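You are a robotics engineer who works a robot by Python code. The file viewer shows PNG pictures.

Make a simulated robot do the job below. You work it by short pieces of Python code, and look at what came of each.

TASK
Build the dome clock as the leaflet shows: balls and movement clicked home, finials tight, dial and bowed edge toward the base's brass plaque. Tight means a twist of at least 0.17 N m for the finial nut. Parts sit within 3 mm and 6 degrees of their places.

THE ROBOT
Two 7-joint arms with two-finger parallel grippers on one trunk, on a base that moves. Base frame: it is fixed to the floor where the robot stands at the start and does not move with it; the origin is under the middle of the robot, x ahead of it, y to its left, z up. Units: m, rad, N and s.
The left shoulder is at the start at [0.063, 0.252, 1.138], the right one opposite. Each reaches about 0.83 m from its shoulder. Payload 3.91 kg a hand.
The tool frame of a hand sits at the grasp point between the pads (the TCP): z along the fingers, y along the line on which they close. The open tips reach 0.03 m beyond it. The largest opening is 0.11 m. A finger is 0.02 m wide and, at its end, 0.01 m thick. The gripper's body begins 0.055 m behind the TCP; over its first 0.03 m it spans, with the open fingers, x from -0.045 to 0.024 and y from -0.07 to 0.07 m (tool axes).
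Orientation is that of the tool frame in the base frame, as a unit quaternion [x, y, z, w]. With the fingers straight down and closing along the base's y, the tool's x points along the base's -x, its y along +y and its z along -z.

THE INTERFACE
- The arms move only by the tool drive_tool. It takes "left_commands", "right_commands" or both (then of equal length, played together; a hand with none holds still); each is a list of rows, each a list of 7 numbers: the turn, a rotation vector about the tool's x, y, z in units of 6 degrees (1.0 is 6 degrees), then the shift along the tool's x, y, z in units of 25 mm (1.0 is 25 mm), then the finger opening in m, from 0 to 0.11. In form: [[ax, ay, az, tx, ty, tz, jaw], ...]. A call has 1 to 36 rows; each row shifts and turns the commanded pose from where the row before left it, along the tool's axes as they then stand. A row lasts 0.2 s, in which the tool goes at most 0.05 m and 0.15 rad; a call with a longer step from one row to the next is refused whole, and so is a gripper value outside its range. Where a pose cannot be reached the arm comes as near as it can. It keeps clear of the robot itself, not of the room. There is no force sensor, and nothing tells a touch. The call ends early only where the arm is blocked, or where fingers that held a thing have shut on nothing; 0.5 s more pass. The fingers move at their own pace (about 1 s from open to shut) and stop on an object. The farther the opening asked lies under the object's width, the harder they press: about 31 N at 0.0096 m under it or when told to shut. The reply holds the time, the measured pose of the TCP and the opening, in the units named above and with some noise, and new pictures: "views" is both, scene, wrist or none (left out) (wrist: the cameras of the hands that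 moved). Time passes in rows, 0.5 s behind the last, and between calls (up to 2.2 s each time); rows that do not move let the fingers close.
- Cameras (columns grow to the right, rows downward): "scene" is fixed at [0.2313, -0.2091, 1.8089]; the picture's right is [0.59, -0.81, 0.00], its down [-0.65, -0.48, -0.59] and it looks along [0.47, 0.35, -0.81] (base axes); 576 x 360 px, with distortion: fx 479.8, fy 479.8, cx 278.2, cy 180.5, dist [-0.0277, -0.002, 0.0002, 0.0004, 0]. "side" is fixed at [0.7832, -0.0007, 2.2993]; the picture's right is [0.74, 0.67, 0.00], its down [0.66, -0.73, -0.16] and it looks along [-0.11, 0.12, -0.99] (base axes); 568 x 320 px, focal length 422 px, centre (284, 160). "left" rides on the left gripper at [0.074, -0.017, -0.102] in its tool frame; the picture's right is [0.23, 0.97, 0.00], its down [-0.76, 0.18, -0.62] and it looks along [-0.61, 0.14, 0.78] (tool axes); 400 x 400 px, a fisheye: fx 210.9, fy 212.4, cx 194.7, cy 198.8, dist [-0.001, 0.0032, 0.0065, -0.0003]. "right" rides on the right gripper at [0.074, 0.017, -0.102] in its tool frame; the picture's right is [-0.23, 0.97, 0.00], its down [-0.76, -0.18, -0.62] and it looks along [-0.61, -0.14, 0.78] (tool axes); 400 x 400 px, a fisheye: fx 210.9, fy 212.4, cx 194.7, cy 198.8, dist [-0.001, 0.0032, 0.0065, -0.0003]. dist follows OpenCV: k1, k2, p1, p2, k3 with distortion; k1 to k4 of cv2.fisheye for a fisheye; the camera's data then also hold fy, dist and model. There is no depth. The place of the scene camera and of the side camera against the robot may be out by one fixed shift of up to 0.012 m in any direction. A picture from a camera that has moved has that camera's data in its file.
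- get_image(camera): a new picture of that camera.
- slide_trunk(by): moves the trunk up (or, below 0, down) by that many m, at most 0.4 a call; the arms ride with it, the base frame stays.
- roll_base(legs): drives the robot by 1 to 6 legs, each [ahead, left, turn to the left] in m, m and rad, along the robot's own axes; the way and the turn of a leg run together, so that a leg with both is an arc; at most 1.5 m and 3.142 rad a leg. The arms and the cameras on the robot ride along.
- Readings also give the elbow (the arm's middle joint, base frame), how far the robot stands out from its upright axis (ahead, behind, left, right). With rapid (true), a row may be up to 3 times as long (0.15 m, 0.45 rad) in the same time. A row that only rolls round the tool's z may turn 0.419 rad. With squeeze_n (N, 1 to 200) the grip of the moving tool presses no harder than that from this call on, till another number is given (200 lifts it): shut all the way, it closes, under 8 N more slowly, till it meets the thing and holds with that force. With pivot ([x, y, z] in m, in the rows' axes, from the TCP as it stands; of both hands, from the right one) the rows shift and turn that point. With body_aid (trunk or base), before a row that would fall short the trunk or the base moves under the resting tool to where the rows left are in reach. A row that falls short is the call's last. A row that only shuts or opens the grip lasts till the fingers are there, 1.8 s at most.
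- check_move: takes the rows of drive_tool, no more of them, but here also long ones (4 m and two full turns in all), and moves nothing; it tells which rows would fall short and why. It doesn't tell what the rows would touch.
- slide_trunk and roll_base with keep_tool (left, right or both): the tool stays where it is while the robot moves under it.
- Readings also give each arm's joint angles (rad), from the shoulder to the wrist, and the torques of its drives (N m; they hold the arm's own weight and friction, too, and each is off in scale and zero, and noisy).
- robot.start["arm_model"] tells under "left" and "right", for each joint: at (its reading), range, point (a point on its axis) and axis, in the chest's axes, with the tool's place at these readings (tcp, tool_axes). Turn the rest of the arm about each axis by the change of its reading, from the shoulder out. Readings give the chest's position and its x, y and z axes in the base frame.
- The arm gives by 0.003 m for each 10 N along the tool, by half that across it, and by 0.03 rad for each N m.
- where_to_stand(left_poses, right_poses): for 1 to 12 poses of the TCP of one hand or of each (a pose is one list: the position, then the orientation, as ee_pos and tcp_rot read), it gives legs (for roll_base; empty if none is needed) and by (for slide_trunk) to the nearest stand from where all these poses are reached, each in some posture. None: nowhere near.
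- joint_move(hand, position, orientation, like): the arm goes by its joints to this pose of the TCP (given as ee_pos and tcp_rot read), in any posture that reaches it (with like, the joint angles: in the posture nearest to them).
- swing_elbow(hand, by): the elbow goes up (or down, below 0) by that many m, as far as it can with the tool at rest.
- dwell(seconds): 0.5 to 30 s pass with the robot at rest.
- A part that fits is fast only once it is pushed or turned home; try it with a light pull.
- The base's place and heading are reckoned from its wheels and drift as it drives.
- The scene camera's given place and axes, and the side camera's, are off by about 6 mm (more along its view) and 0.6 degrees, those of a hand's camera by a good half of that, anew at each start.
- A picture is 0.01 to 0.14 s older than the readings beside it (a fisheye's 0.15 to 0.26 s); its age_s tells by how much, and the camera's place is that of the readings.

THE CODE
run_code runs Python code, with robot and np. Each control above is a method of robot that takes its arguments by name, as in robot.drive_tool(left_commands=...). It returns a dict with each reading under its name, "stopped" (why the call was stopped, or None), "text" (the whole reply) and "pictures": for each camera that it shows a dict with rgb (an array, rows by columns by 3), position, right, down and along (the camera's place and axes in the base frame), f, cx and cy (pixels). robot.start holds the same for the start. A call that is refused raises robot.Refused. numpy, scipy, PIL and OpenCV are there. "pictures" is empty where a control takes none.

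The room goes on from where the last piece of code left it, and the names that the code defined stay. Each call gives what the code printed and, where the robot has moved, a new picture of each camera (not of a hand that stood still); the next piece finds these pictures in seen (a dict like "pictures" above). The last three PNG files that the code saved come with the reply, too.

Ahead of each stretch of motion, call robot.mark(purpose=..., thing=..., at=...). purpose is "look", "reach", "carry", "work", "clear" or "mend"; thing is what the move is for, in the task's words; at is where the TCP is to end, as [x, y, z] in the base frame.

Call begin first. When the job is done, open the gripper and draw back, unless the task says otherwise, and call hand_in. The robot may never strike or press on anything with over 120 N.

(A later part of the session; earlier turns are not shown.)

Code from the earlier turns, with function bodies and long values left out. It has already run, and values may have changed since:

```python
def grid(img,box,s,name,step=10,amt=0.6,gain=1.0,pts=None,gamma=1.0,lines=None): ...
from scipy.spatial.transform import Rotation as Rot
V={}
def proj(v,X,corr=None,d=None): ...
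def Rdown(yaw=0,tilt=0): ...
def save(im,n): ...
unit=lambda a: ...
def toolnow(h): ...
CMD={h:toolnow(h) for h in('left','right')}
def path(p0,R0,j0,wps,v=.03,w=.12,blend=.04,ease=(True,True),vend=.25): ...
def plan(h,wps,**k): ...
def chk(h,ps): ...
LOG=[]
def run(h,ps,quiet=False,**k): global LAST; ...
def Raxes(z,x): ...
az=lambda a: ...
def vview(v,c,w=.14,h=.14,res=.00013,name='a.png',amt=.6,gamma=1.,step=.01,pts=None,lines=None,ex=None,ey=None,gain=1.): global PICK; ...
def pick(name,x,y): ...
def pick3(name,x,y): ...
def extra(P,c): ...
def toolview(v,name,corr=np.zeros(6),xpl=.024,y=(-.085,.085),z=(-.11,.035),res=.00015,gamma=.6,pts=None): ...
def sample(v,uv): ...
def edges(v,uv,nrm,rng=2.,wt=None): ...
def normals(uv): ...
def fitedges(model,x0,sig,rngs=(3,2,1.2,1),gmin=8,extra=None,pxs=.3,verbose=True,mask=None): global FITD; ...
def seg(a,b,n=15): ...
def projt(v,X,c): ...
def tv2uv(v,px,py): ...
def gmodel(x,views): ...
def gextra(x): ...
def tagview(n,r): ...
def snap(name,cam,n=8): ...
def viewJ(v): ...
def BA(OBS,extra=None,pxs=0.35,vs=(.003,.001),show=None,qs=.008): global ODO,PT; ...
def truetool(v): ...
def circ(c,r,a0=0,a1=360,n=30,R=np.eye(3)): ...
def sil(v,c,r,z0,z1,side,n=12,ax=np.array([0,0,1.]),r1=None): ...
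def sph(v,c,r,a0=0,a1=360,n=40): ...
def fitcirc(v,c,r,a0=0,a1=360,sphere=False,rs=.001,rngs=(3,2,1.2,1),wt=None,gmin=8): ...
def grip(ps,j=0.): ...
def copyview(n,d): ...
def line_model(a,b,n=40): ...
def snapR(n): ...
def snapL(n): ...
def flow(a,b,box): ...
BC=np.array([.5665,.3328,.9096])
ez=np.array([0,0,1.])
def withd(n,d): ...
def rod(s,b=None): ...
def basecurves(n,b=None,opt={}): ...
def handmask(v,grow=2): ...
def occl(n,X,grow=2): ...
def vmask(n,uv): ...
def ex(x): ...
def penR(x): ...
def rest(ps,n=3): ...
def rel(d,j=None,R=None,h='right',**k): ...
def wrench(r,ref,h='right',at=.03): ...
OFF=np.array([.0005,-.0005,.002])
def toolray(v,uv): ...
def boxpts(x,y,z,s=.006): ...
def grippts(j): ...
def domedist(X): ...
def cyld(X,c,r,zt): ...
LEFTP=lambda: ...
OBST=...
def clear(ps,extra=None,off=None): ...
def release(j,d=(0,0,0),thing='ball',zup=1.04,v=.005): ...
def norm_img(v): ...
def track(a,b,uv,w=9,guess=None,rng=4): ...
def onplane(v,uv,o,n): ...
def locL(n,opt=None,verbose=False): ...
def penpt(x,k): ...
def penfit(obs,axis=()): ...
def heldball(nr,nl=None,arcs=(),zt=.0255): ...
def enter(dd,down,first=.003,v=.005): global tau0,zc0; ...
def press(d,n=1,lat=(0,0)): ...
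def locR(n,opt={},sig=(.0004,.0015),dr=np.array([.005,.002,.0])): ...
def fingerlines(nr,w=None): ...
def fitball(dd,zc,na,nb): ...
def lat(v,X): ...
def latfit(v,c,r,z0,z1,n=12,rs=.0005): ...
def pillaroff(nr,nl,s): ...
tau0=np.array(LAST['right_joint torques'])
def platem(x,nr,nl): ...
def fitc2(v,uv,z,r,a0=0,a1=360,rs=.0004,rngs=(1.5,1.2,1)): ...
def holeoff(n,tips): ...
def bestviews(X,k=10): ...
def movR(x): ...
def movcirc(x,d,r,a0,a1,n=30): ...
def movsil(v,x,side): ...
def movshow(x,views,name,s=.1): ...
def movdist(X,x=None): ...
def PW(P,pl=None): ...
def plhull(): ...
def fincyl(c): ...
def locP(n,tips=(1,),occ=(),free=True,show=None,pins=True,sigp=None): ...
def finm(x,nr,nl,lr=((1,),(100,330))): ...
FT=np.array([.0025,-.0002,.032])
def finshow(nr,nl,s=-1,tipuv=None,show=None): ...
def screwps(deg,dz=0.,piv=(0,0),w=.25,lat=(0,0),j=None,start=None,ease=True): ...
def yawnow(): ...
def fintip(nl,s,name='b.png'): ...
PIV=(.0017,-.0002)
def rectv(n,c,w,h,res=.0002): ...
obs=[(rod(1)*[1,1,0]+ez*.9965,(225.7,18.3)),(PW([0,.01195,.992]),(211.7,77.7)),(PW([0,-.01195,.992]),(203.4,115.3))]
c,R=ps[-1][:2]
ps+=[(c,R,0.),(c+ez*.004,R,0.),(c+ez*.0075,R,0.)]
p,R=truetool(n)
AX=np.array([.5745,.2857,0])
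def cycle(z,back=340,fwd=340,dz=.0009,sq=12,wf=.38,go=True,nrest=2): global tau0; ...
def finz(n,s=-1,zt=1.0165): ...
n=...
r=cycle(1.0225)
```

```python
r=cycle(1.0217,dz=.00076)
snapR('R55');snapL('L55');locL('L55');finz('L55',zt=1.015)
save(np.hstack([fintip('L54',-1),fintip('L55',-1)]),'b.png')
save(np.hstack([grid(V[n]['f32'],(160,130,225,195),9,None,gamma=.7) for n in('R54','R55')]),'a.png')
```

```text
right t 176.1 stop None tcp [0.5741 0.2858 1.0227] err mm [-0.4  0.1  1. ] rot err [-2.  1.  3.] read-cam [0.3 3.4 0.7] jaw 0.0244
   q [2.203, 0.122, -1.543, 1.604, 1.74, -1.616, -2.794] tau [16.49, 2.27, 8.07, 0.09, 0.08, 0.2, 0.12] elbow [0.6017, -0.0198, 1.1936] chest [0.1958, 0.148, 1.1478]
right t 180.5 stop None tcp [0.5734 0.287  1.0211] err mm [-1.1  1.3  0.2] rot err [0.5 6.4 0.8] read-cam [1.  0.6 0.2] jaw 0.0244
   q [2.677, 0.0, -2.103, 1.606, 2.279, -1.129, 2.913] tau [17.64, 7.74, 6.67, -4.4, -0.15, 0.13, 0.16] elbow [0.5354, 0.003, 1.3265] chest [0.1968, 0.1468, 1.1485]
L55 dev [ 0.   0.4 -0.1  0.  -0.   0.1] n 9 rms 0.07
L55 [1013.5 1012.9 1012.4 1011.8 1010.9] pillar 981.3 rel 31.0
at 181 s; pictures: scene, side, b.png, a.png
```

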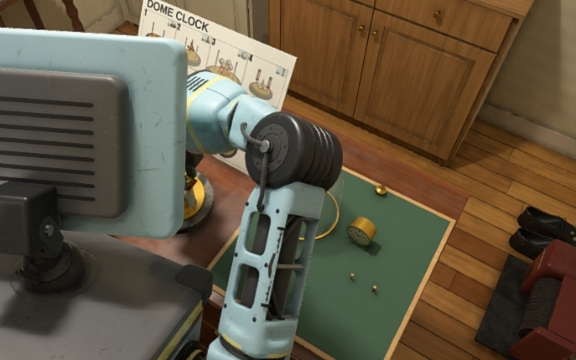

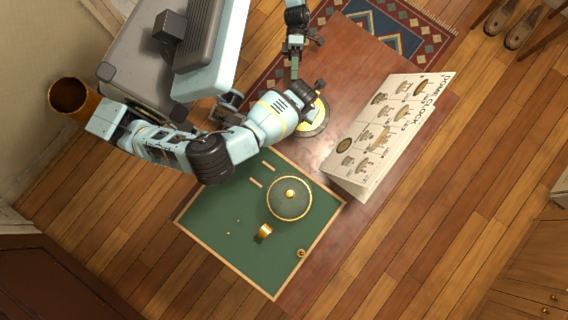

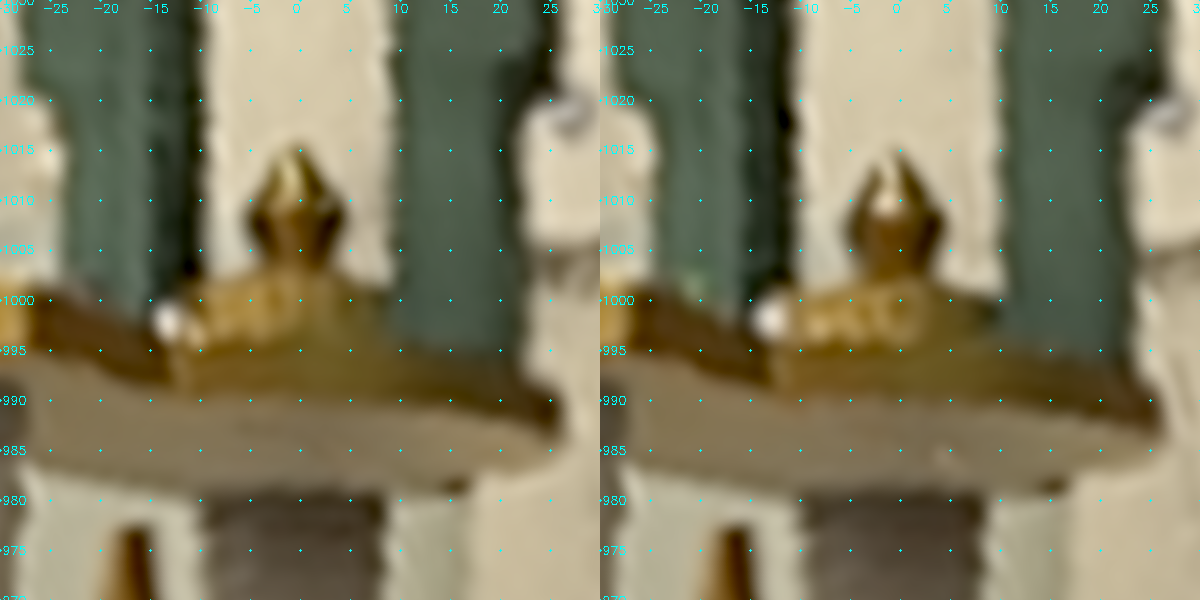

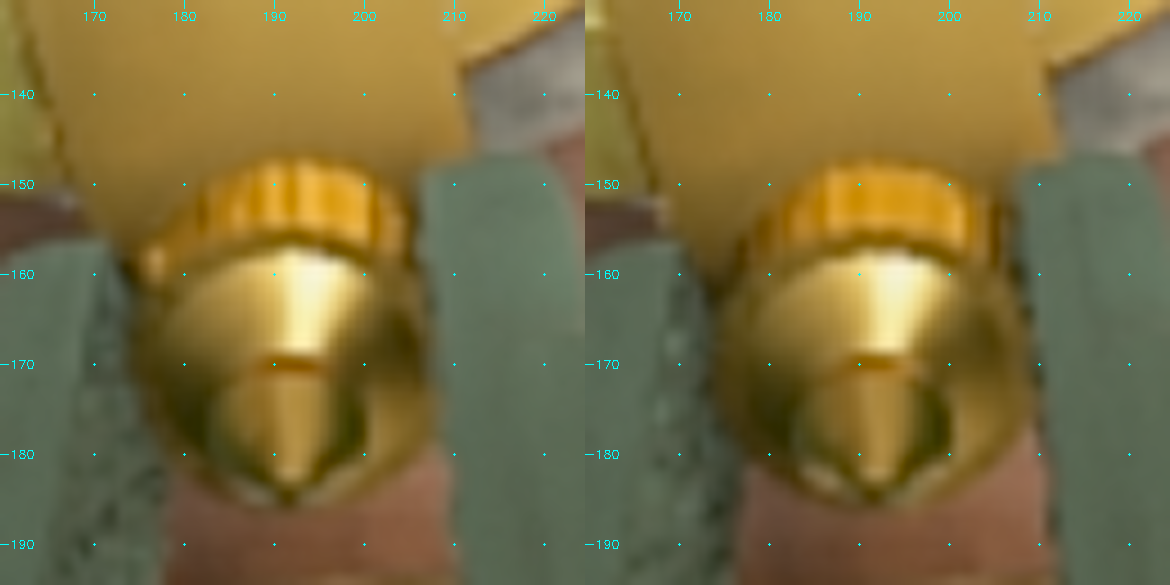

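```python
r=cycle(1.0207,dz=.00094,sq=9)
snapR('R56');snapL('L56');locL('L56');finz('L56',zt=1.014)
save(np.hstack([fintip('L55',-1),fintip('L56',-1)]),'b.png')
save(np.hstack([grid(V[n]['f32'],(160,130,225,195),9,None,gamma=.7) for n in('R55','R56')]),'a.png')
```

```text
right t 186.2 stop None tcp [0.5746 0.2859 1.0237] err mm [0.1 0.2 3. ] rot err [ 1.1  3.7 -1.7] read-cam [ 0.5  0.9 -0.2] jaw 0.0234
   q [2.197, 0.126, -1.534, 1.606, 1.737, -1.621, -2.791] tau [15.15, 2.95, 7.01, 0.22, -0.12, 0.34, 0.11] elbow [0.5985, -0.0196, 1.1949] chest [0.1966, 0.1468, 1.148]
right t 190.1 stop None tcp [0.5744 0.2861 1.0214] err mm [-0.1  0.4  1.7] rot err [ 5.   2.4 -4. ] read-cam [-0.6  1.1  1.1] jaw 0.0226
   q [2.665, 0.01, -2.089, 1.611, 2.257, -1.133, 2.93] tau [14.07, 4.34, 5.04, -2.26, 0.06, 0.1, 0.09] elbow [0.5361, 0.0024, 1.3231] chest [0.1964, 0.1467, 1.1489]
L56 dev [-0.5 -0.2  0.2  0.   0.1 -0.1] n 9 rms 0.14
L56 [1013.  1012.3 1011.7 1010.7 1009.5] pillar 981.26 rel 30.18
at 190 s; pictures: scene, side, b.png, a.png
```

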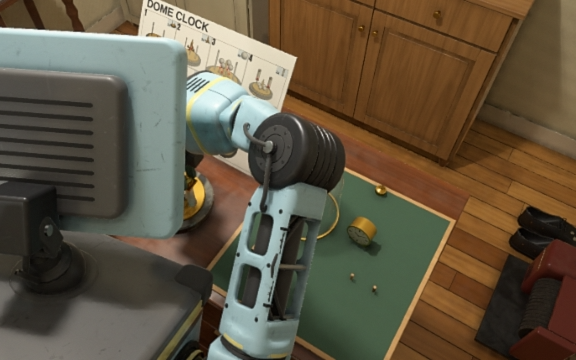

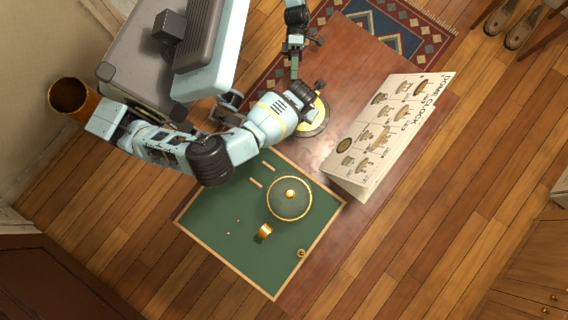

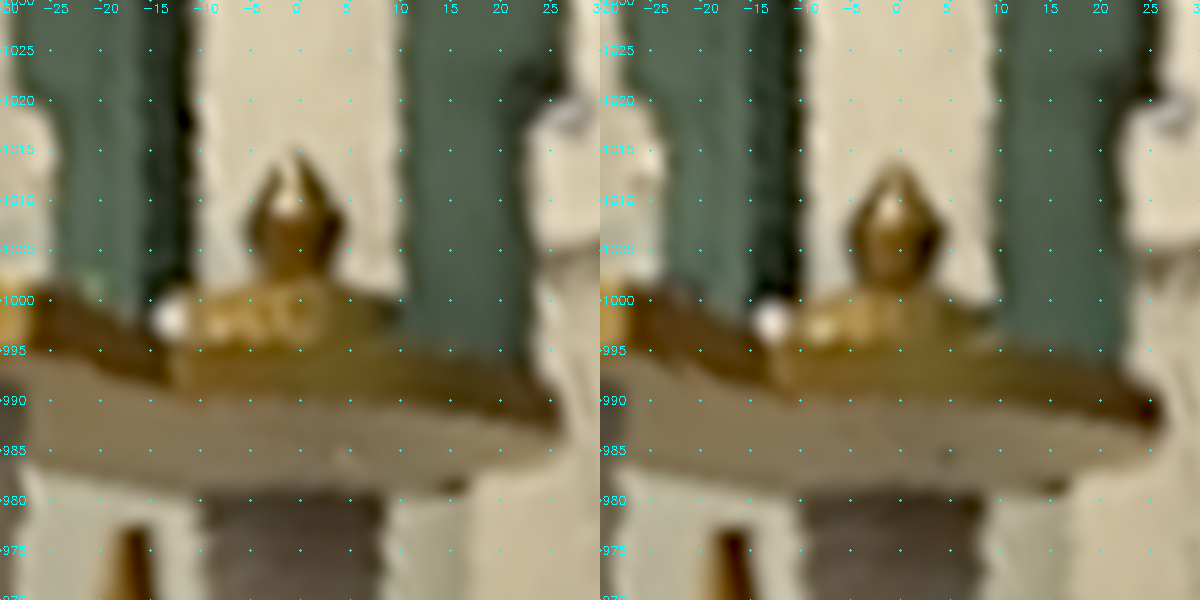

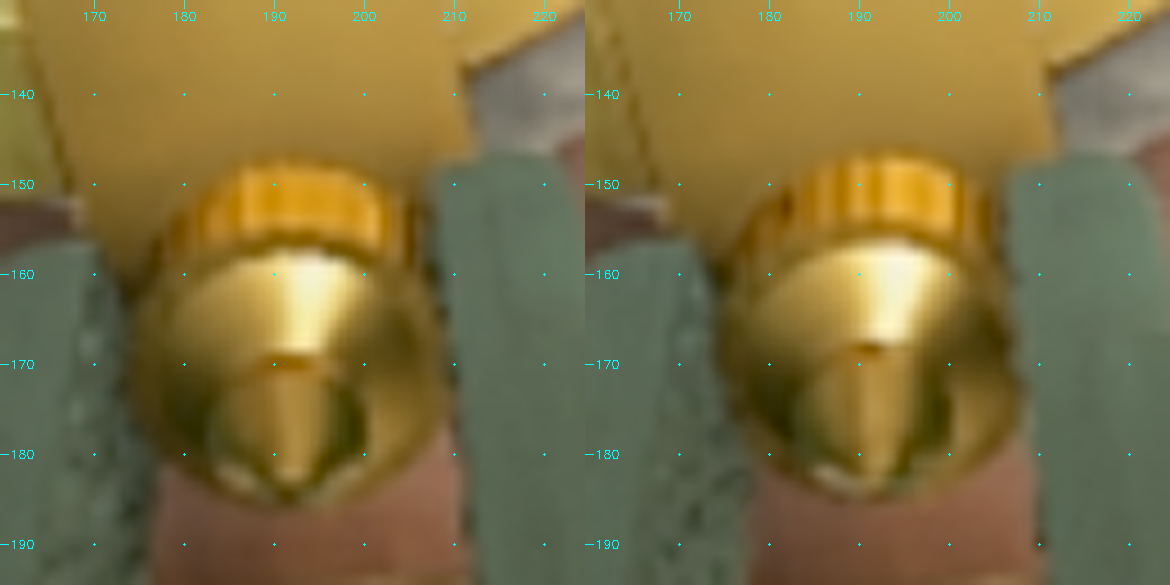

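```python
def basemoved():
    snapL('Lx');V['Lx']['d']=V['L55']['d'].copy()
    return [round(latfit('Lx',rod(s),.009,z0,.06)[1]*1000+.5,1) for s,z0 in((1,.02),(-1,.04))]
def stroke(steps,pitch=.001,w=.33,lim=.21):
    for a in steps:
        r=run('right',screwps(a,pitch*a/360,w=w,ease=a>50),quiet=True);t=r['right_joint torques'][6];b=basemoved()
        print('yaw %.0f'%yawnow(),'q7',r['right_joint angles'][6],'tau',r['right_joint torques'],'jaw',r['right_gripper_width'],'err',((LOG[-1][2]-CMD['right'][0])*1000).round(1),'base',b)
        if r['stopped'] or t>lim or max(map(abs,b))>1.2: print('halt');break
    return r
r=cycle(1.0197,fwd=0,sq=8)
r=stroke([170,90,80])
snapR('R57');snapL('L57');locL('L57');finz('L57',zt=1.013)
save(np.hstack([fintip('L56',-1),fintip('L57',-1)]),'b.png')
save(np.hstack([grid(V[n]['f32'],(160,130,225,195),9,None,gamma=.7) for n in('R56','R57')]),'a.png')
```

```text
right t 195.3 stop None tcp [0.5741 0.2849 1.0203] err mm [-0.4 -0.8  0.6] rot err [-0.2 -1.2  3.1] read-cam [0.7 1.9 0.4] jaw 0.0244
   q [2.189, 0.126, -1.534, 1.609, 1.726, -1.62, -2.793] tau [16.9, 2.31, 7.71, 0.12, -0.02, 0.19, 0.05] elbow [0.595, -0.0221, 1.1917] chest [0.1965, 0.1467, 1.1488]
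yaw 90 q7 0.138 tau [16.36, 3.61, 7.46, -1.06, 0.07, 0.18, 0.16] jaw 0.023 err [-0.2  0.3  0.4] base [np.float64(-0.0), np.float64(-0.3)]
yaw 0 q7 1.656 tau [16.11, 4.29, 6.77, -1.72, -0.06, 0.15, 0.15] jaw 0.0232 err [0.3 0.2 1.6] base [np.float64(0.2), np.float64(-0.1)]
yaw -80 q7 2.939 tau [15.15, 5.68, 6.04, -3.32, 0.04, 0.3, 0.07] jaw 0.0242 err [0.1 1.3 1.7] base [np.float64(0.0), np.float64(-0.2)]
L57 dev [-0.3 -0.1 -0.1  0.1 -0.  -0.1] n 9 rms 0.20
L57 [1012.8 1012.3 1011.7 1011.  1010.2] pillar 981.24 rel 30.36
at 202 s; pictures: scene, side, b.png, a.png
```

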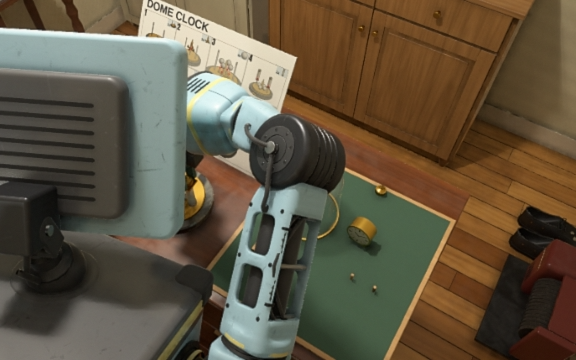

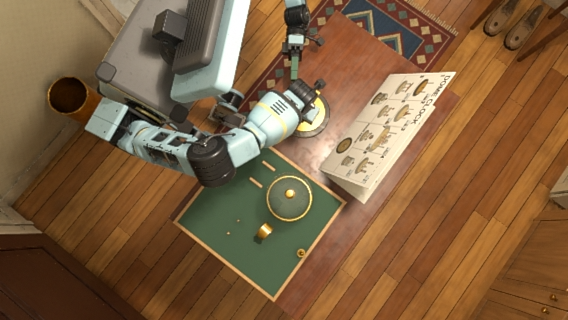

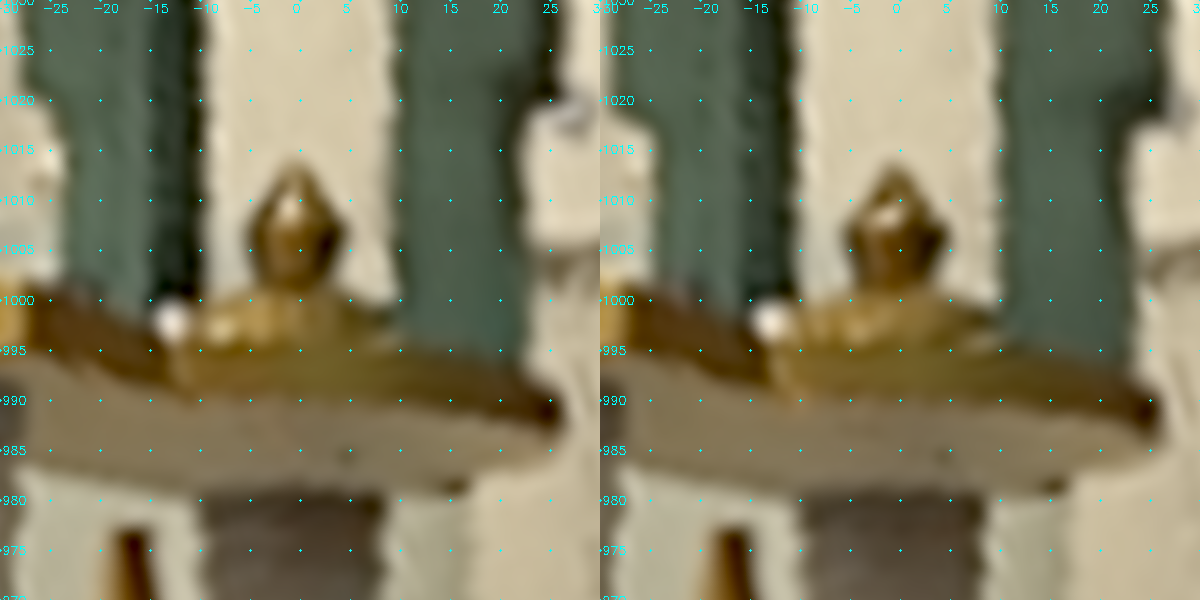

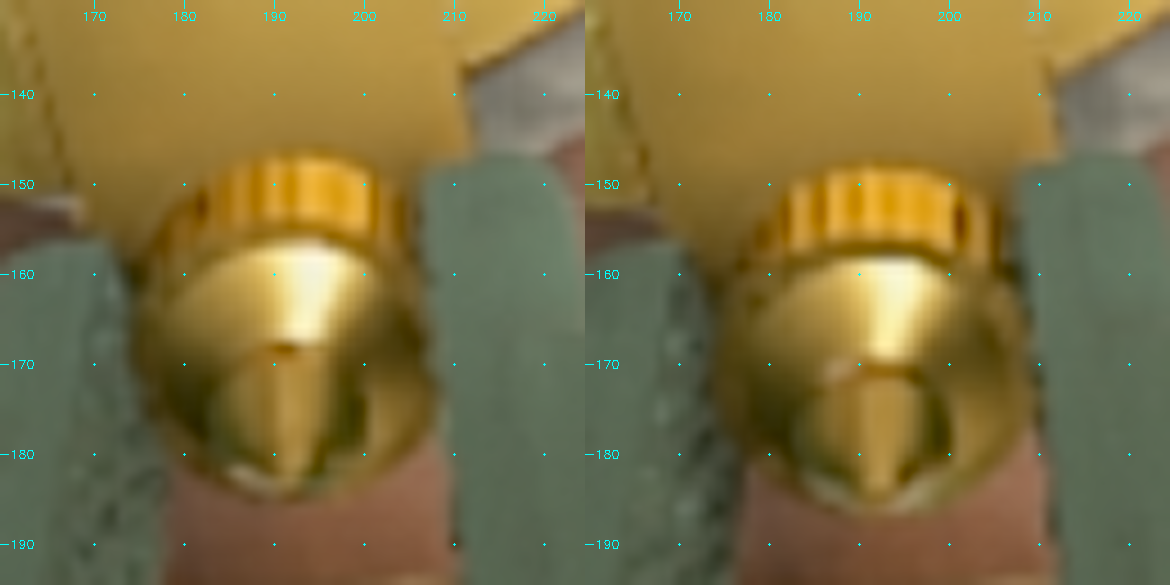

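```python
finz('L47',zt=1.0335);finz('L48',zt=1.019);finz('L49',zt=1.017)
a=vview('L47',rod(-1)*[1,1,0]+[0,0,1.02],.04,.05,.0001,'a.png',step=.005,gamma=.7)
b=vview('L57',rod(-1)*[1,1,0]+[0,0,1.0],.04,.05,.0001,'a.png',step=.005,gamma=.7)
e=PW([0,.061,.985])
c=vview('L57',e,.04,.05,.0001,'a.png',step=.005,gamma=.7)
save(np.hstack([a,b,c]),'a.png')
im=rectv('L57',e,.006,.016,.0001).mean(1)
for i in range(20,150,5): print(round(e[2]*1000+8-i*.1,1),im[i].round(0),end='; ')
for l in LOG[-12:]: print(l[4]['right_joint torques'][6],l[4]['right_gripper_width'],end=' | ')
```

```text
L47 [1035.1 1032.9 1032.  1031.2 1030.6] pillar 981.37 rel 50.99
L48 [1023.  1019.9 1019.1 1018.6 1018. ] pillar 981.33 rel 38.39
L49 [1021.  1017.4 1016.7 1016.  1015.3] pillar 981.22 rel 36.06
991.0 [131. 126. 111.]; 990.5 [130. 124. 109.]; 990.0 [130. 125. 110.]; 989.5 [132. 126. 112.]; 989.0 [133. 127. 113.]; 988.5 [133. 128. 114.]; 988.0 [133. 128. 113.]; 987.5 [135. 129. 113.]; 987.0 [132. 123. 102.]; 986.5 [129. 114.  86.]; 986.0 [143. 121.  81.]; 985.5 [155. 126.  73.]; 985.0 [150. 115.  53.]; 984.5 [143. 104.  36.]; 984.0 [139.  99.  28.]; 983.5 [140.  99.  27.]; 983.0 [140.  99.  29.]; 982.5 [140.  99.  31.]; 982.0 [136.  97.  34.]; 981.5 [126.  90.  35.]; 981.0 [111.  79.  35.]; 980.5 [107.  82.  47.]; 980.0 [114.  94.  66.]; 979.5 [114.  97.  74.]; 979.0 [111.  96.  74.]; 978.5 [110.  95.  74.]; 0.13 0.0241 | 0.09 0.0241 | 0.06 0.0228 | 0.06 0.0226 | 0.12 0.0244 | 0.16 0.0244 | 0.11 0.0234 | 0.09 0.0226 | 0.05 0.0244 | 0.16 0.023 | 0.15 0.0232 | 0.07 0.0242 |
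at 202 s; pictures: a.png
```

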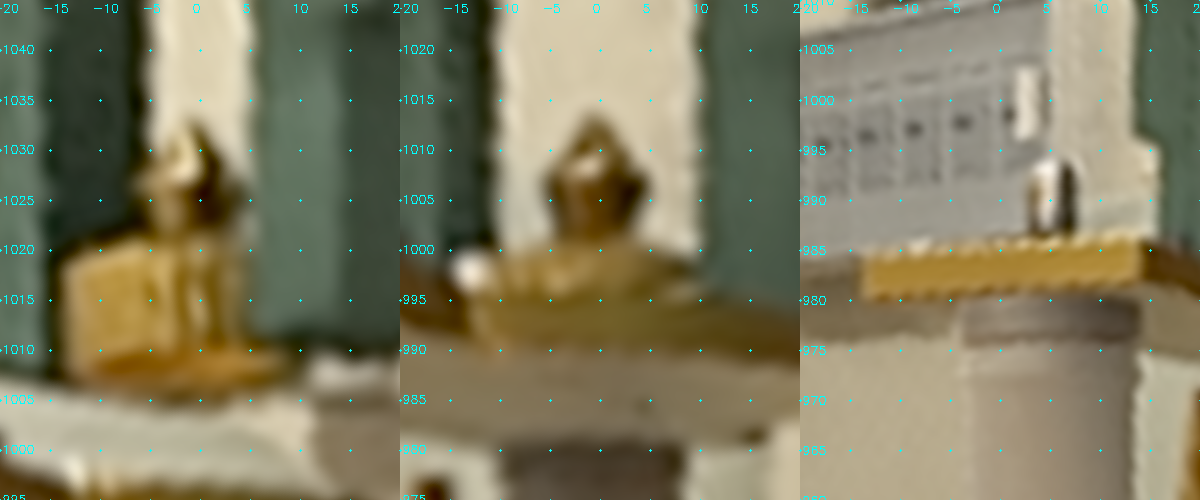

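```python
r=cycle(1.0195,back=300,fwd=0,sq=200)
r=stroke([10,12,15],lim=.25)
snapR('R58');snapL('L58');locL('L58')
save(np.hstack([grid(V[n]['f32'],(160,130,225,195),9,None,gamma=.7) for n in('R57','R58')]),'a.png')
```

```text
right t 205.7 stop None tcp [0.5738 0.2855 1.0218] err mm [-0.7 -0.2  2.3] rot err [2.7 0.  7.1] read-cam [ 0.7  1.4 -0.3] jaw 0.0225
   q [2.213, 0.127, -1.557, 1.611, 1.745, -1.597, -2.1] tau [16.71, 2.63, 7.36, -0.02, 0.04, 0.33, 0.1] elbow [0.5992, -0.019, 1.195] chest [0.1951, 0.1469, 1.1481]
yaw -150 q7 -1.941 tau [17.1, 2.79, 8.03, -0.37, 0.14, 0.29, 0.5] jaw 0.0225 err [0.7 1.5 2.4] base [np.float64(0.0), np.float64(-0.1)]
halt
L58 dev [ 0.1 -0.1  0.   0.1  0.1  0.1] n 9 rms 0.08
at 206 s; pictures: scene, right, side, a.png
```

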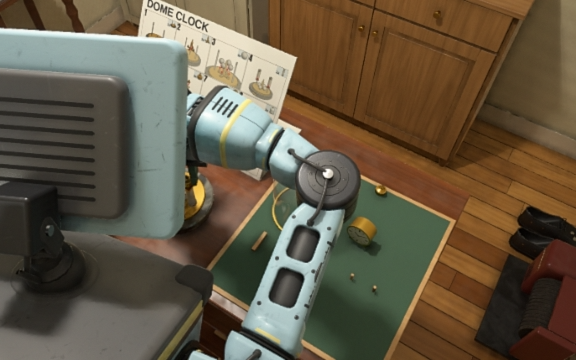

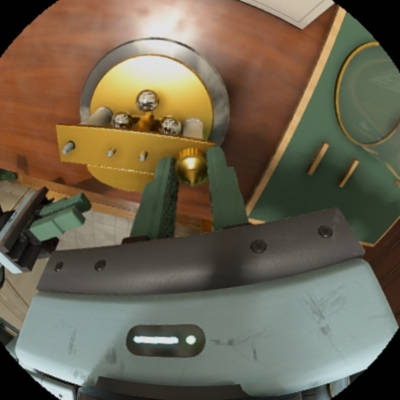

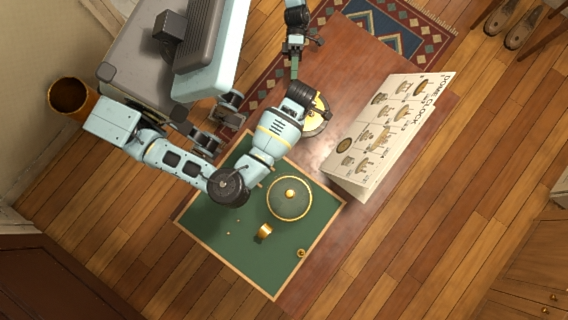

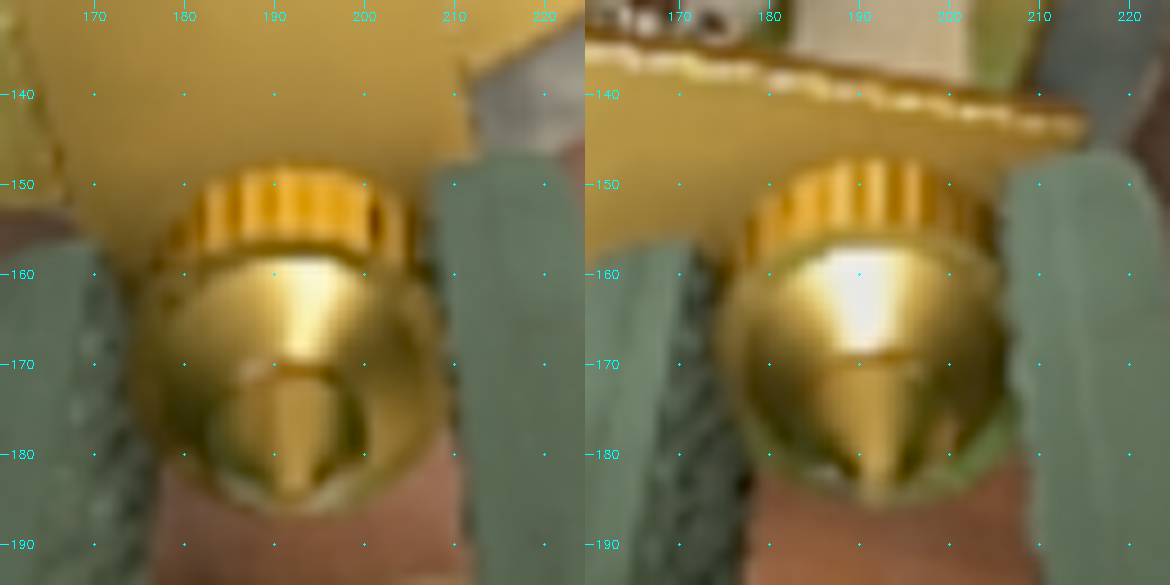

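```python
r=robot.dwell(seconds=.5);print(r['right_joint torques'],r['right_gripper_width'],r['right_joint angles'])
p,R=toolnow('right');print((Rot.from_matrix(R@CMD['right'][1].T).as_rotvec()*1000).round(1))
def findist(s):
    def f(X):
        d=np.linalg.norm((X-rod(s))[:,:2],axis=1);return np.minimum(np.hypot(np.maximum(d-.0125,0),np.maximum(X[:,2]-1.001,0)),np.hypot(np.maximum(d-.005,0),np.maximum(X[:,2]-1.014,0)))
    return f
OBST['finR']=findist(-1)
c=CMD['right'][0];f2=np.array([.8660,-.0265,0])-OFF*[1,1,0]
print(PT['trayFL'],PT['trayFR'],np.cross(unit(PT['trayFL']-PT['trayFR']),PT['fin2']-PT['trayFR'])[2])
for yw in(184.3,200):
    ps=path(c,CMD['right'][1],.036,[(c+ez*.04,None,None),(np.array([.61,.245,1.14]),Rdown(203),.042),(f2+[0,0,1.14],Rdown(yw),.042),(f2+[0,0,1.0],None,None),(f2+[0,0,.934],None,None)],v=.045,w=.148,blend=[.02,.06,.07,0],vend=.3)
    print(len(ps),clear(ps),chk('right',ps))
```

```text
[16.46, 3.5, 8.07, -0.01, -0.06, 0.51, 0.33] 0.0225 [2.232, 0.127, -1.576, 1.611, 1.765, -1.58, -1.937]
[ 4.1 -1.6 13.2]
[0.8723 0.1958 0.8867] [ 0.9023 -0.2024  0.8862] 0.024023534133047066
18 {'dome': 28, 'rodL': 59, 'rodR': 15, 'stem': 35, 'left': 102, 'mov': 84, 'leaf': 81, 'pilL': 54, 'pilR': 27, 'plate': 24, 'finR': 10} (18, 'every row is in reach')
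18 {'dome': 28, 'rodL': 59, 'rodR': 15, 'stem': 35, 'left': 102, 'mov': 82, 'leaf': 79, 'pilL': 54, 'pilR': 27, 'plate': 24, 'finR': 10} (18, 'every row is in reach')
at 207 s; pictures: scene, side
```

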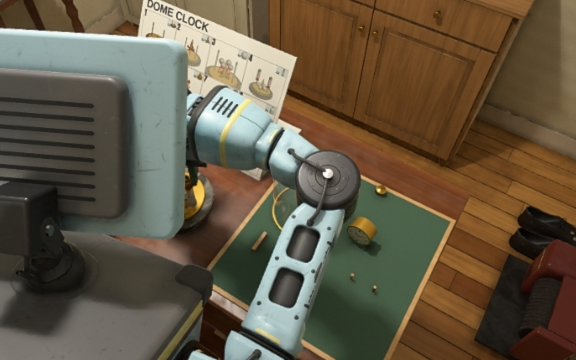

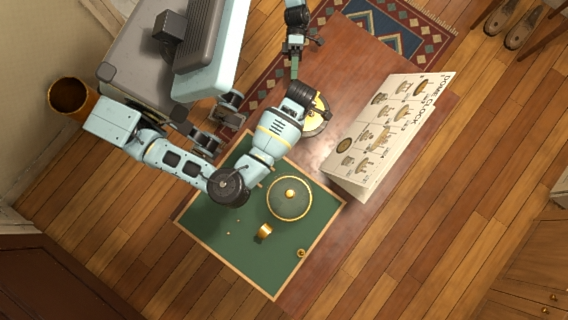

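```python
release(.036,thing='finial',zup=1.07)
ps=plan('right',[(c+ez*.04,None,None),(np.array([.61,.245,1.14]),Rdown(203),.042),(f2+[0,0,1.14],Rdown(184.3),.042),(f2+[0,0,1.0],None,None),(f2+[0,0,.934],None,None)],v=.045,w=.148,blend=[.02,.06,.07,0],vend=.3)
robot.mark(purpose="reach",thing="finial",at=list(f2+[0,0,.921]))
r=run('right',rest(ps,2))
snapR('R59');snapL('L59');locL('L59');snap('S5','scene');snap('D5','side');finz('L59',zt=1.013)
grid(V['R59']['f32'],(0,0,400,300),3,'a.png',step=50,gamma=.7,lines=[proj('R59',circ([.866,-.0265,.8986],.0122))])
vview('L59',BC*[1,1,0]+[0,0,.96],.16,.13,.00016,'b.png',step=.01,gamma=.8)
```

```text
right t 211.5 stop None tcp [ 0.865  -0.0219  0.9345] err mm [-0.5  4.1  0.5] rot err [2.9 4.8 2.6] read-cam [ 1.6 -1.6  0.5] jaw 0.0415
   q [2.025, 0.606, -1.607, 0.972, 1.593, -1.534, -2.594] tau [19.19, 2.31, 6.4, 0.97, -0.01, 0.17, 0.12] elbow [0.6001, -0.1785, 1.1375] chest [0.1959, 0.1474, 1.1487]
L59 dev [-0.2  0.2 -0.5  0.  -0.2 -0. ] n 9 rms 0.12
L59 [1013.  1012.2 1011.5 1010.7 1007.4] pillar 981.32 rel 29.64
at 212 s; pictures: scene, right, side, a.png, b.png
```

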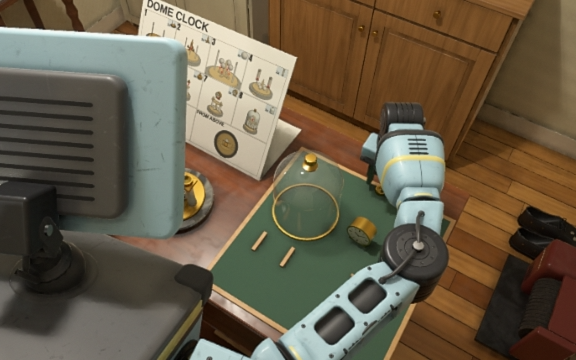

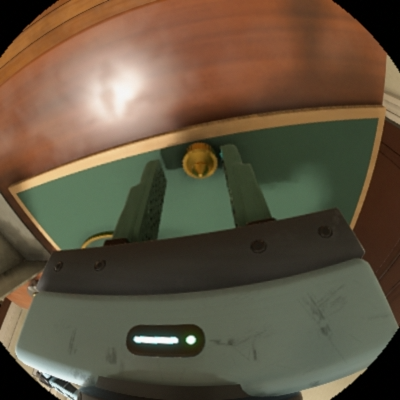

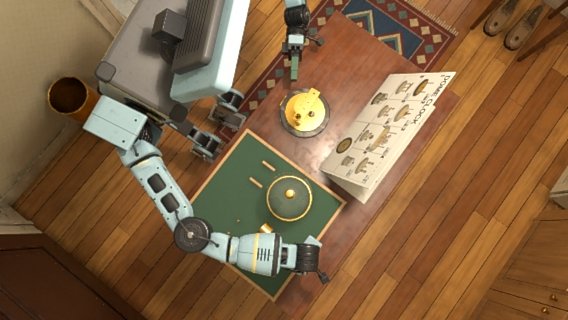

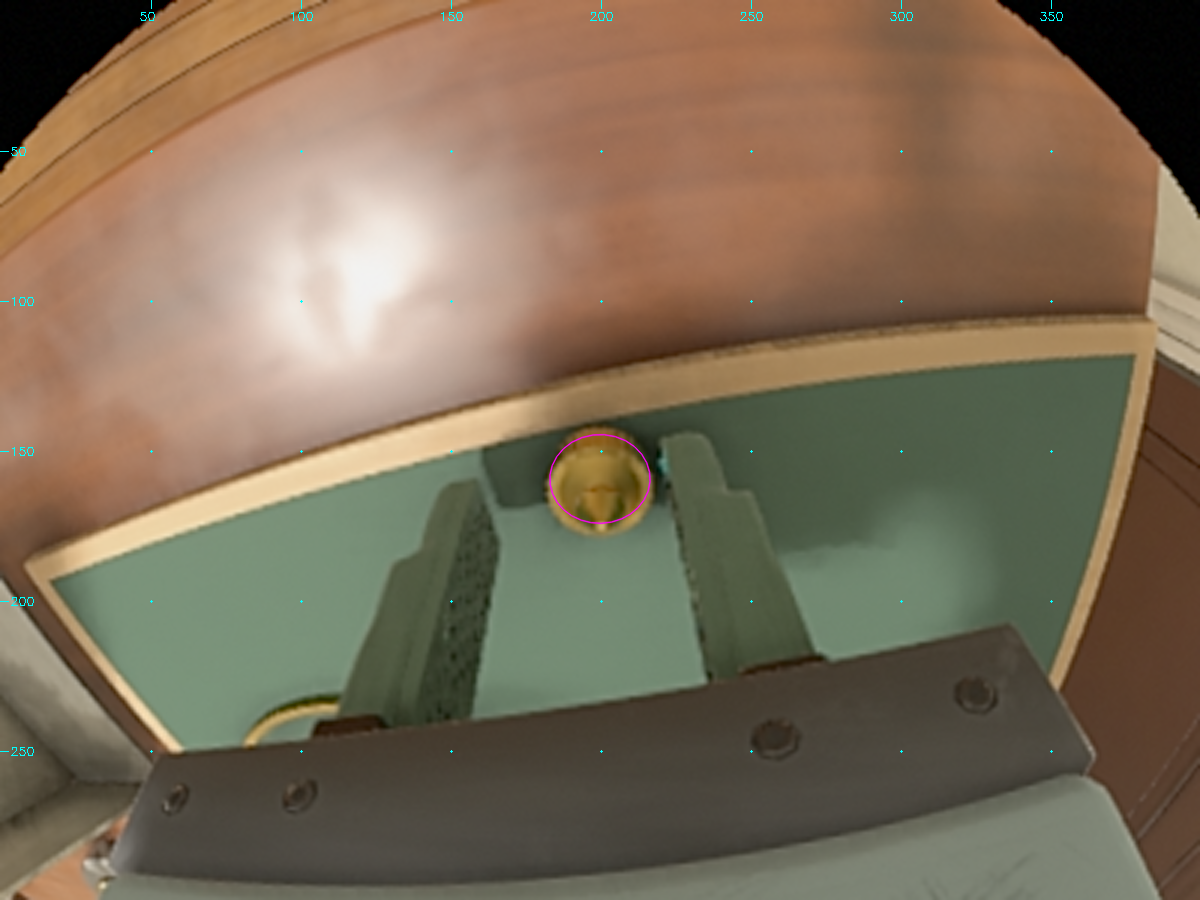

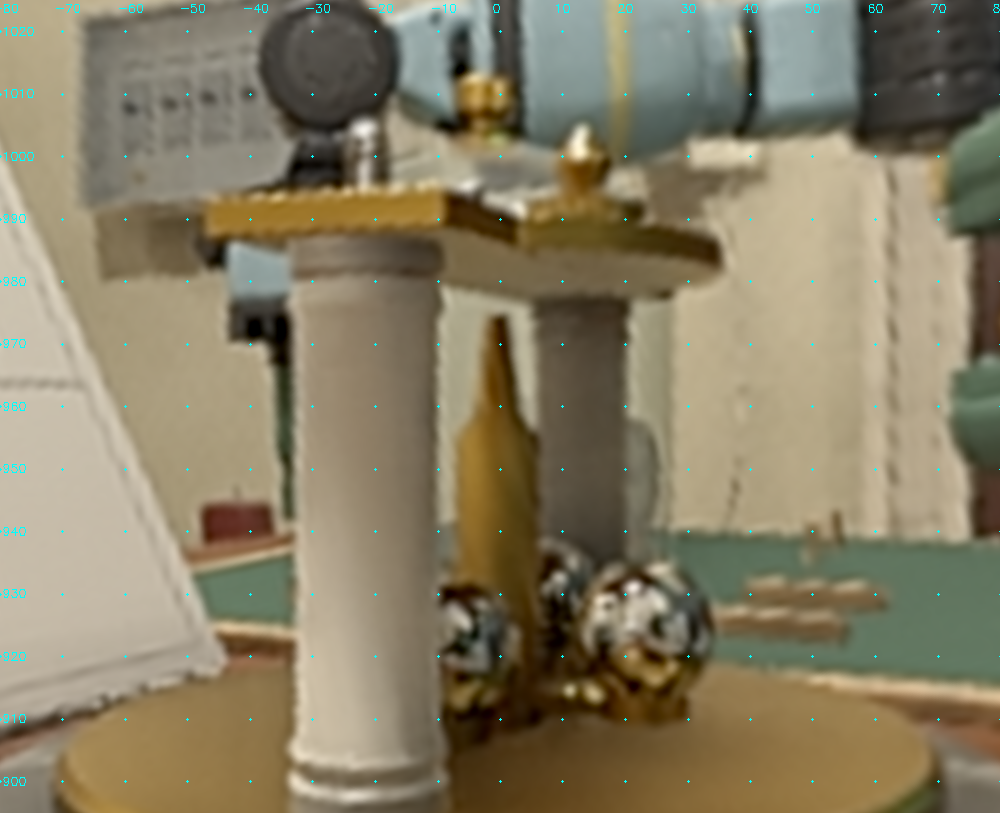

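```python
n='R59';p,R=truetool(n)
c_,r_,u_=fitc2(n,(199.7,162.3),p[2]-.035,.0123,rngs=(1.2,1));o=(c_-p)@R;print(u_,r_,o)
grid(V[n]['f32'],(150,120,250,200),10,'b.png',gamma=.7,lines=[proj(n,circ(c_,r_)),proj(n,circ(c_-ez*.0113,r_))])
R=CMD['right'][1];d=R@np.array([o[0]-.0003,(o[1]+.0002)*.7,.0135]);print(d)
assert abs(o[0])<.004 and abs(o[1])<.007
robot.mark(purpose="reach",thing="finial",at=list(CMD['right'][0]+d))
r=run('right',grip(rel(d,j=.036,v=.008)))
snapR('R60');n='R60';p,R=truetool(n)
grid(V[n]['f32'],(140,120,250,205),10,'a.png',gamma=.6)
c=CMD['right'][0];tL=rod(1)*[1,1,0]+[-.0002,0,-.002]
for yw in(250,260,270):
    ps=plan('right',[(c+ez*.06,None,None),(c*[1,1,0]+ez*1.16,Rdown(190),None),(tL+ez*1.15,Rdown(yw-15),None),(tL+ez*1.06,Rdown(yw),None),(tL+ez*1.037,None,None)],v=.045,w=.148,blend=[0,.07,.07,0],vend=.3)
    print(yw,chk('right',ps),clear(ps,circ([0,0,.034],.013)))
```

```text
[199.5261 163.5959] 0.012429284356911211 [-0.0018  0.0048  0.035 ]
[-0.0018 -0.0036 -0.0135]
right t 213.1 stop None tcp [ 0.8623 -0.0275  0.9217] err mm [-1.4  2.2  1.2] rot err [3.4 5.5 1.9] read-cam [ 1.4  1.3 -1.1] jaw 0.0232
   q [2.002, 0.621, -1.606, 0.991, 1.585, -1.513, -2.592] tau [19.53, 2.29, 5.97, 1.01, -0.02, 0.11, 0.16] elbow [0.5987, -0.1849, 1.1289] chest [0.196, 0.1474, 1.1486]
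250 (21, "right hand would fall short: row 18 (row 18: the arm would meet the robot's body; short by 0.01 m and 0.035 rad; another posture of the arm reaches the last pose; with body_aid the robot looks for a place from which the rows are in reach)") {'dome': 47, 'rodL': 9, 'rodR': 73, 'stem': 31, 'left': 53, 'mov': 85, 'leaf': 68, 'pilL': 20, 'pilR': 65, 'plate': 18, 'finR': 65}
260 (21, "right hand would fall short: row 18 (row 18: the arm would meet the robot's body; short by 0.01 m and 0.035 rad; another posture of the arm reaches the last pose; with body_aid the robot looks for a place from which the rows are in reach)") {'dome': 47, 'rodL': 9, 'rodR': 76, 'stem': 31, 'left': 54, 'mov': 85, 'leaf': 68, 'pilL': 20, 'pilR': 69, 'plate': 18, 'finR': 68}
270 (21, "right hand would fall short: row 18 (row 18: the arm would meet the robot's body; short by 0.009 m and 0.035 rad; another posture of the arm reaches the last pose; with body_aid the robot looks for a place from which the rows are in reach)") {'dome': 47, 'rodL': 9, 'rodR': 79, 'stem': 31, 'left': 55, 'mov': 85, 'leaf': 67, 'pilL': 20, 'pilR': 72, 'plate': 18, 'finR': 70}
at 213 s; pictures: scene, right, side, b.png, a.png
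```

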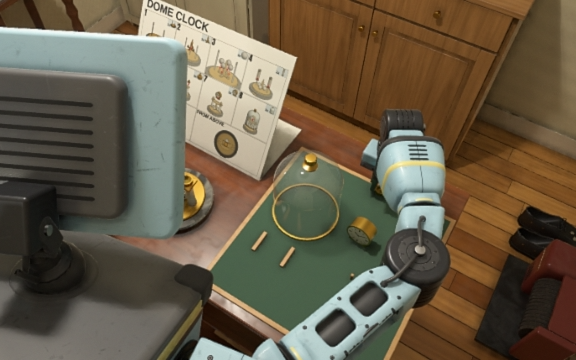

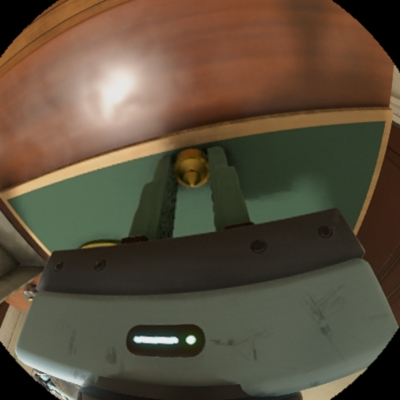

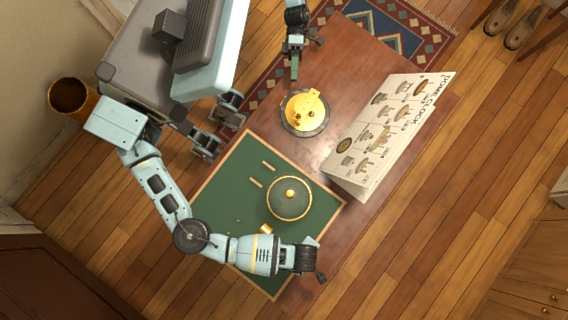

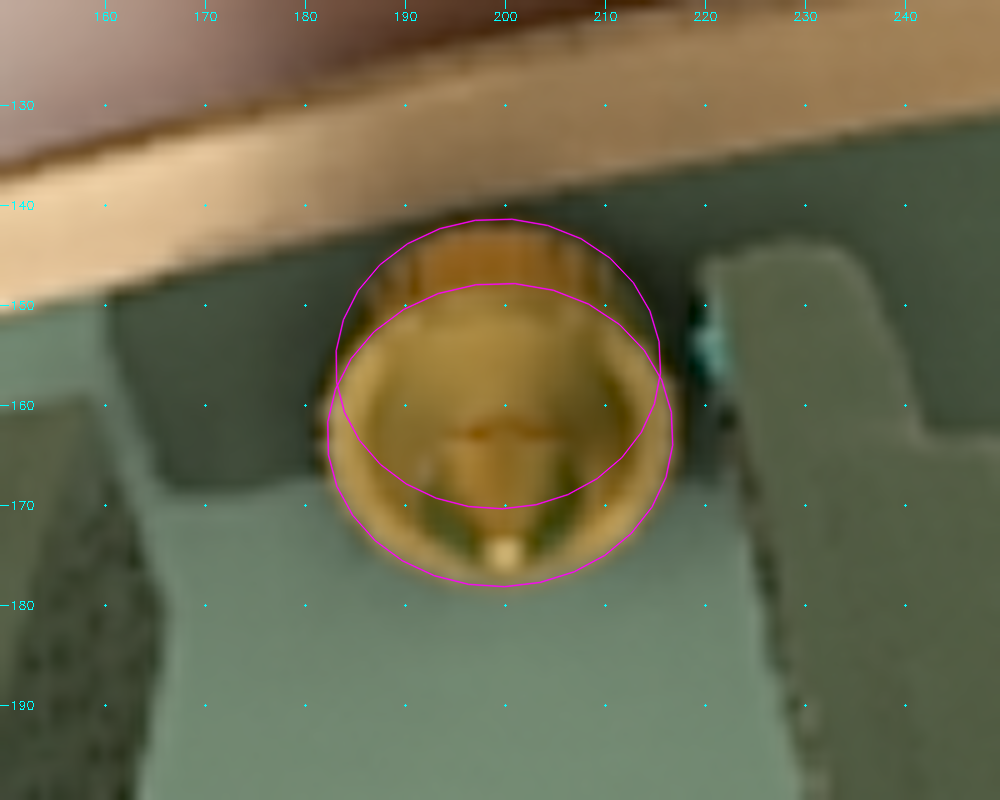

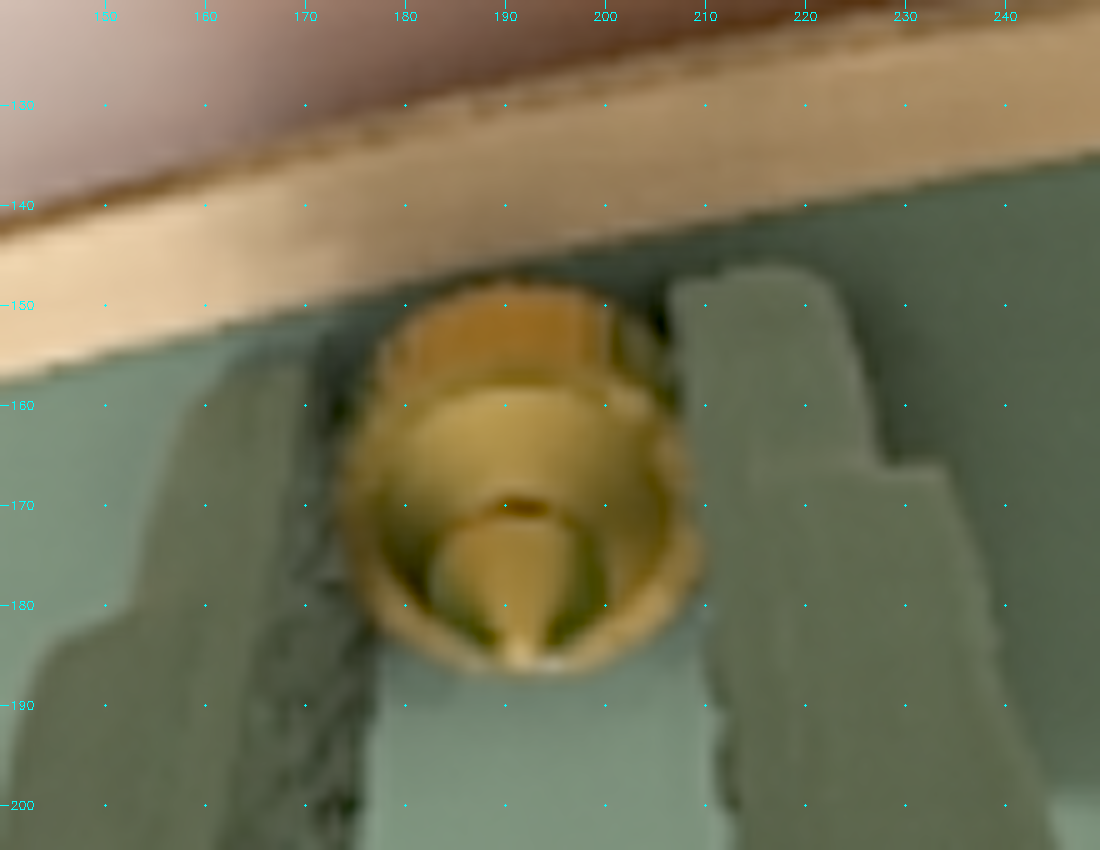

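```python
print(ps[16][0],ps[17][0])
def fpath(yw,ymid,zmid=1.075,v=.045):
    return plan('right',[(c+ez*.06,None,None),(c*[1,1,0]+ez*1.15,Rdown(184),None),(np.array([.66,.22,1.15]),Rdown(ymid),None),(tL+ez*zmid,Rdown(yw),None),(tL+ez*1.037,None,None)],v=v,w=.148,blend=[0,.07,.06,.03],vend=.3)
for yw,ym in((260,225),(215,200),(184,184),(130,150),(100,130)):
    ps=fpath(yw,ym);print(yw,chk('right',ps),clear(ps,circ([0,0,.034],.013)))
```

```text
[0.5738 0.3588 1.1419] [0.5586 0.3792 1.1122]
260 (20, 'every row is in reach') {'dome': 39, 'rodL': 9, 'rodR': 59, 'stem': 31, 'left': 54, 'mov': 85, 'leaf': 72, 'pilL': 20, 'pilR': 63, 'plate': 18, 'finR': 61}
215 (20, 'every row is in reach') {'dome': 39, 'rodL': 9, 'rodR': 60, 'stem': 31, 'left': 56, 'mov': 85, 'leaf': 74, 'pilL': 20, 'pilR': 58, 'plate': 18, 'finR': 58}
184 (20, 'every row is in reach') {'dome': 39, 'rodL': 9, 'rodR': 60, 'stem': 31, 'left': 60, 'mov': 85, 'leaf': 91, 'pilL': 20, 'pilR': 60, 'plate': 18, 'finR': 59}
130 (20, 'every row is in reach') {'dome': 39, 'rodL': 9, 'rodR': 60, 'stem': 31, 'left': 53, 'mov': 85, 'leaf': 90, 'pilL': 20, 'pilR': 63, 'plate': 18, 'finR': 58}
100 (20, 'every row is in reach') {'dome': 38, 'rodL': 9, 'rodR': 60, 'stem': 31, 'left': 54, 'mov': 85, 'leaf': 87, 'pilL': 20, 'pilR': 63, 'plate': 18, 'finR': 60}
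at 213 s; pictures: scene, side
```

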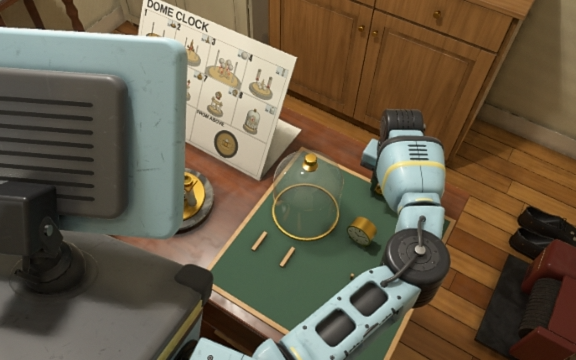

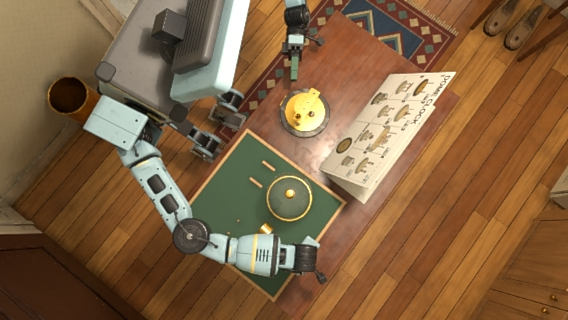

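```python
for yw in(260,270):
    ps=fpath(yw,225);e=[(tL+ez*1.02,Rdown(a),0.) for a in np.linspace(yw,-80,13)]
    print(yw,chk('right',ps+e),clear(e))
n='R60';p,R=truetool(n)
c_,r_,u_=fitc2(n,(191.3,171.3),p[2]-.0215,.0122,rngs=(1.2,1));o=(c_-p)@R;print(u_,r_,o)
```

```text
260 (33, 'every row is in reach') {'dome': 184, 'rodL': 7, 'rodR': 65, 'stem': 22, 'left': 49, 'mov': 371, 'leaf': 147, 'pilL': 7, 'pilR': 58, 'plate': 5, 'finR': 58}
270 (34, 'right hand would fall short: row 19, 20, 21 (row 19: joint 7 at its end (1 is at the shoulder); short by 0.006 m and 0.035 rad; another posture of the arm reaches the last pose; with body_aid the robot looks for a place from which the rows are in reach)') {'dome': 187, 'rodL': 7, 'rodR': 65, 'stem': 22, 'left': 49, 'mov': 368, 'leaf': 147, 'pilL': 7, 'pilR': 58, 'plate': 5, 'finR': 58}
[191.627  171.6163] 0.01229881522978323 [ 0.0009 -0.0002  0.0215]
at 213 s; pictures: scene, side
```

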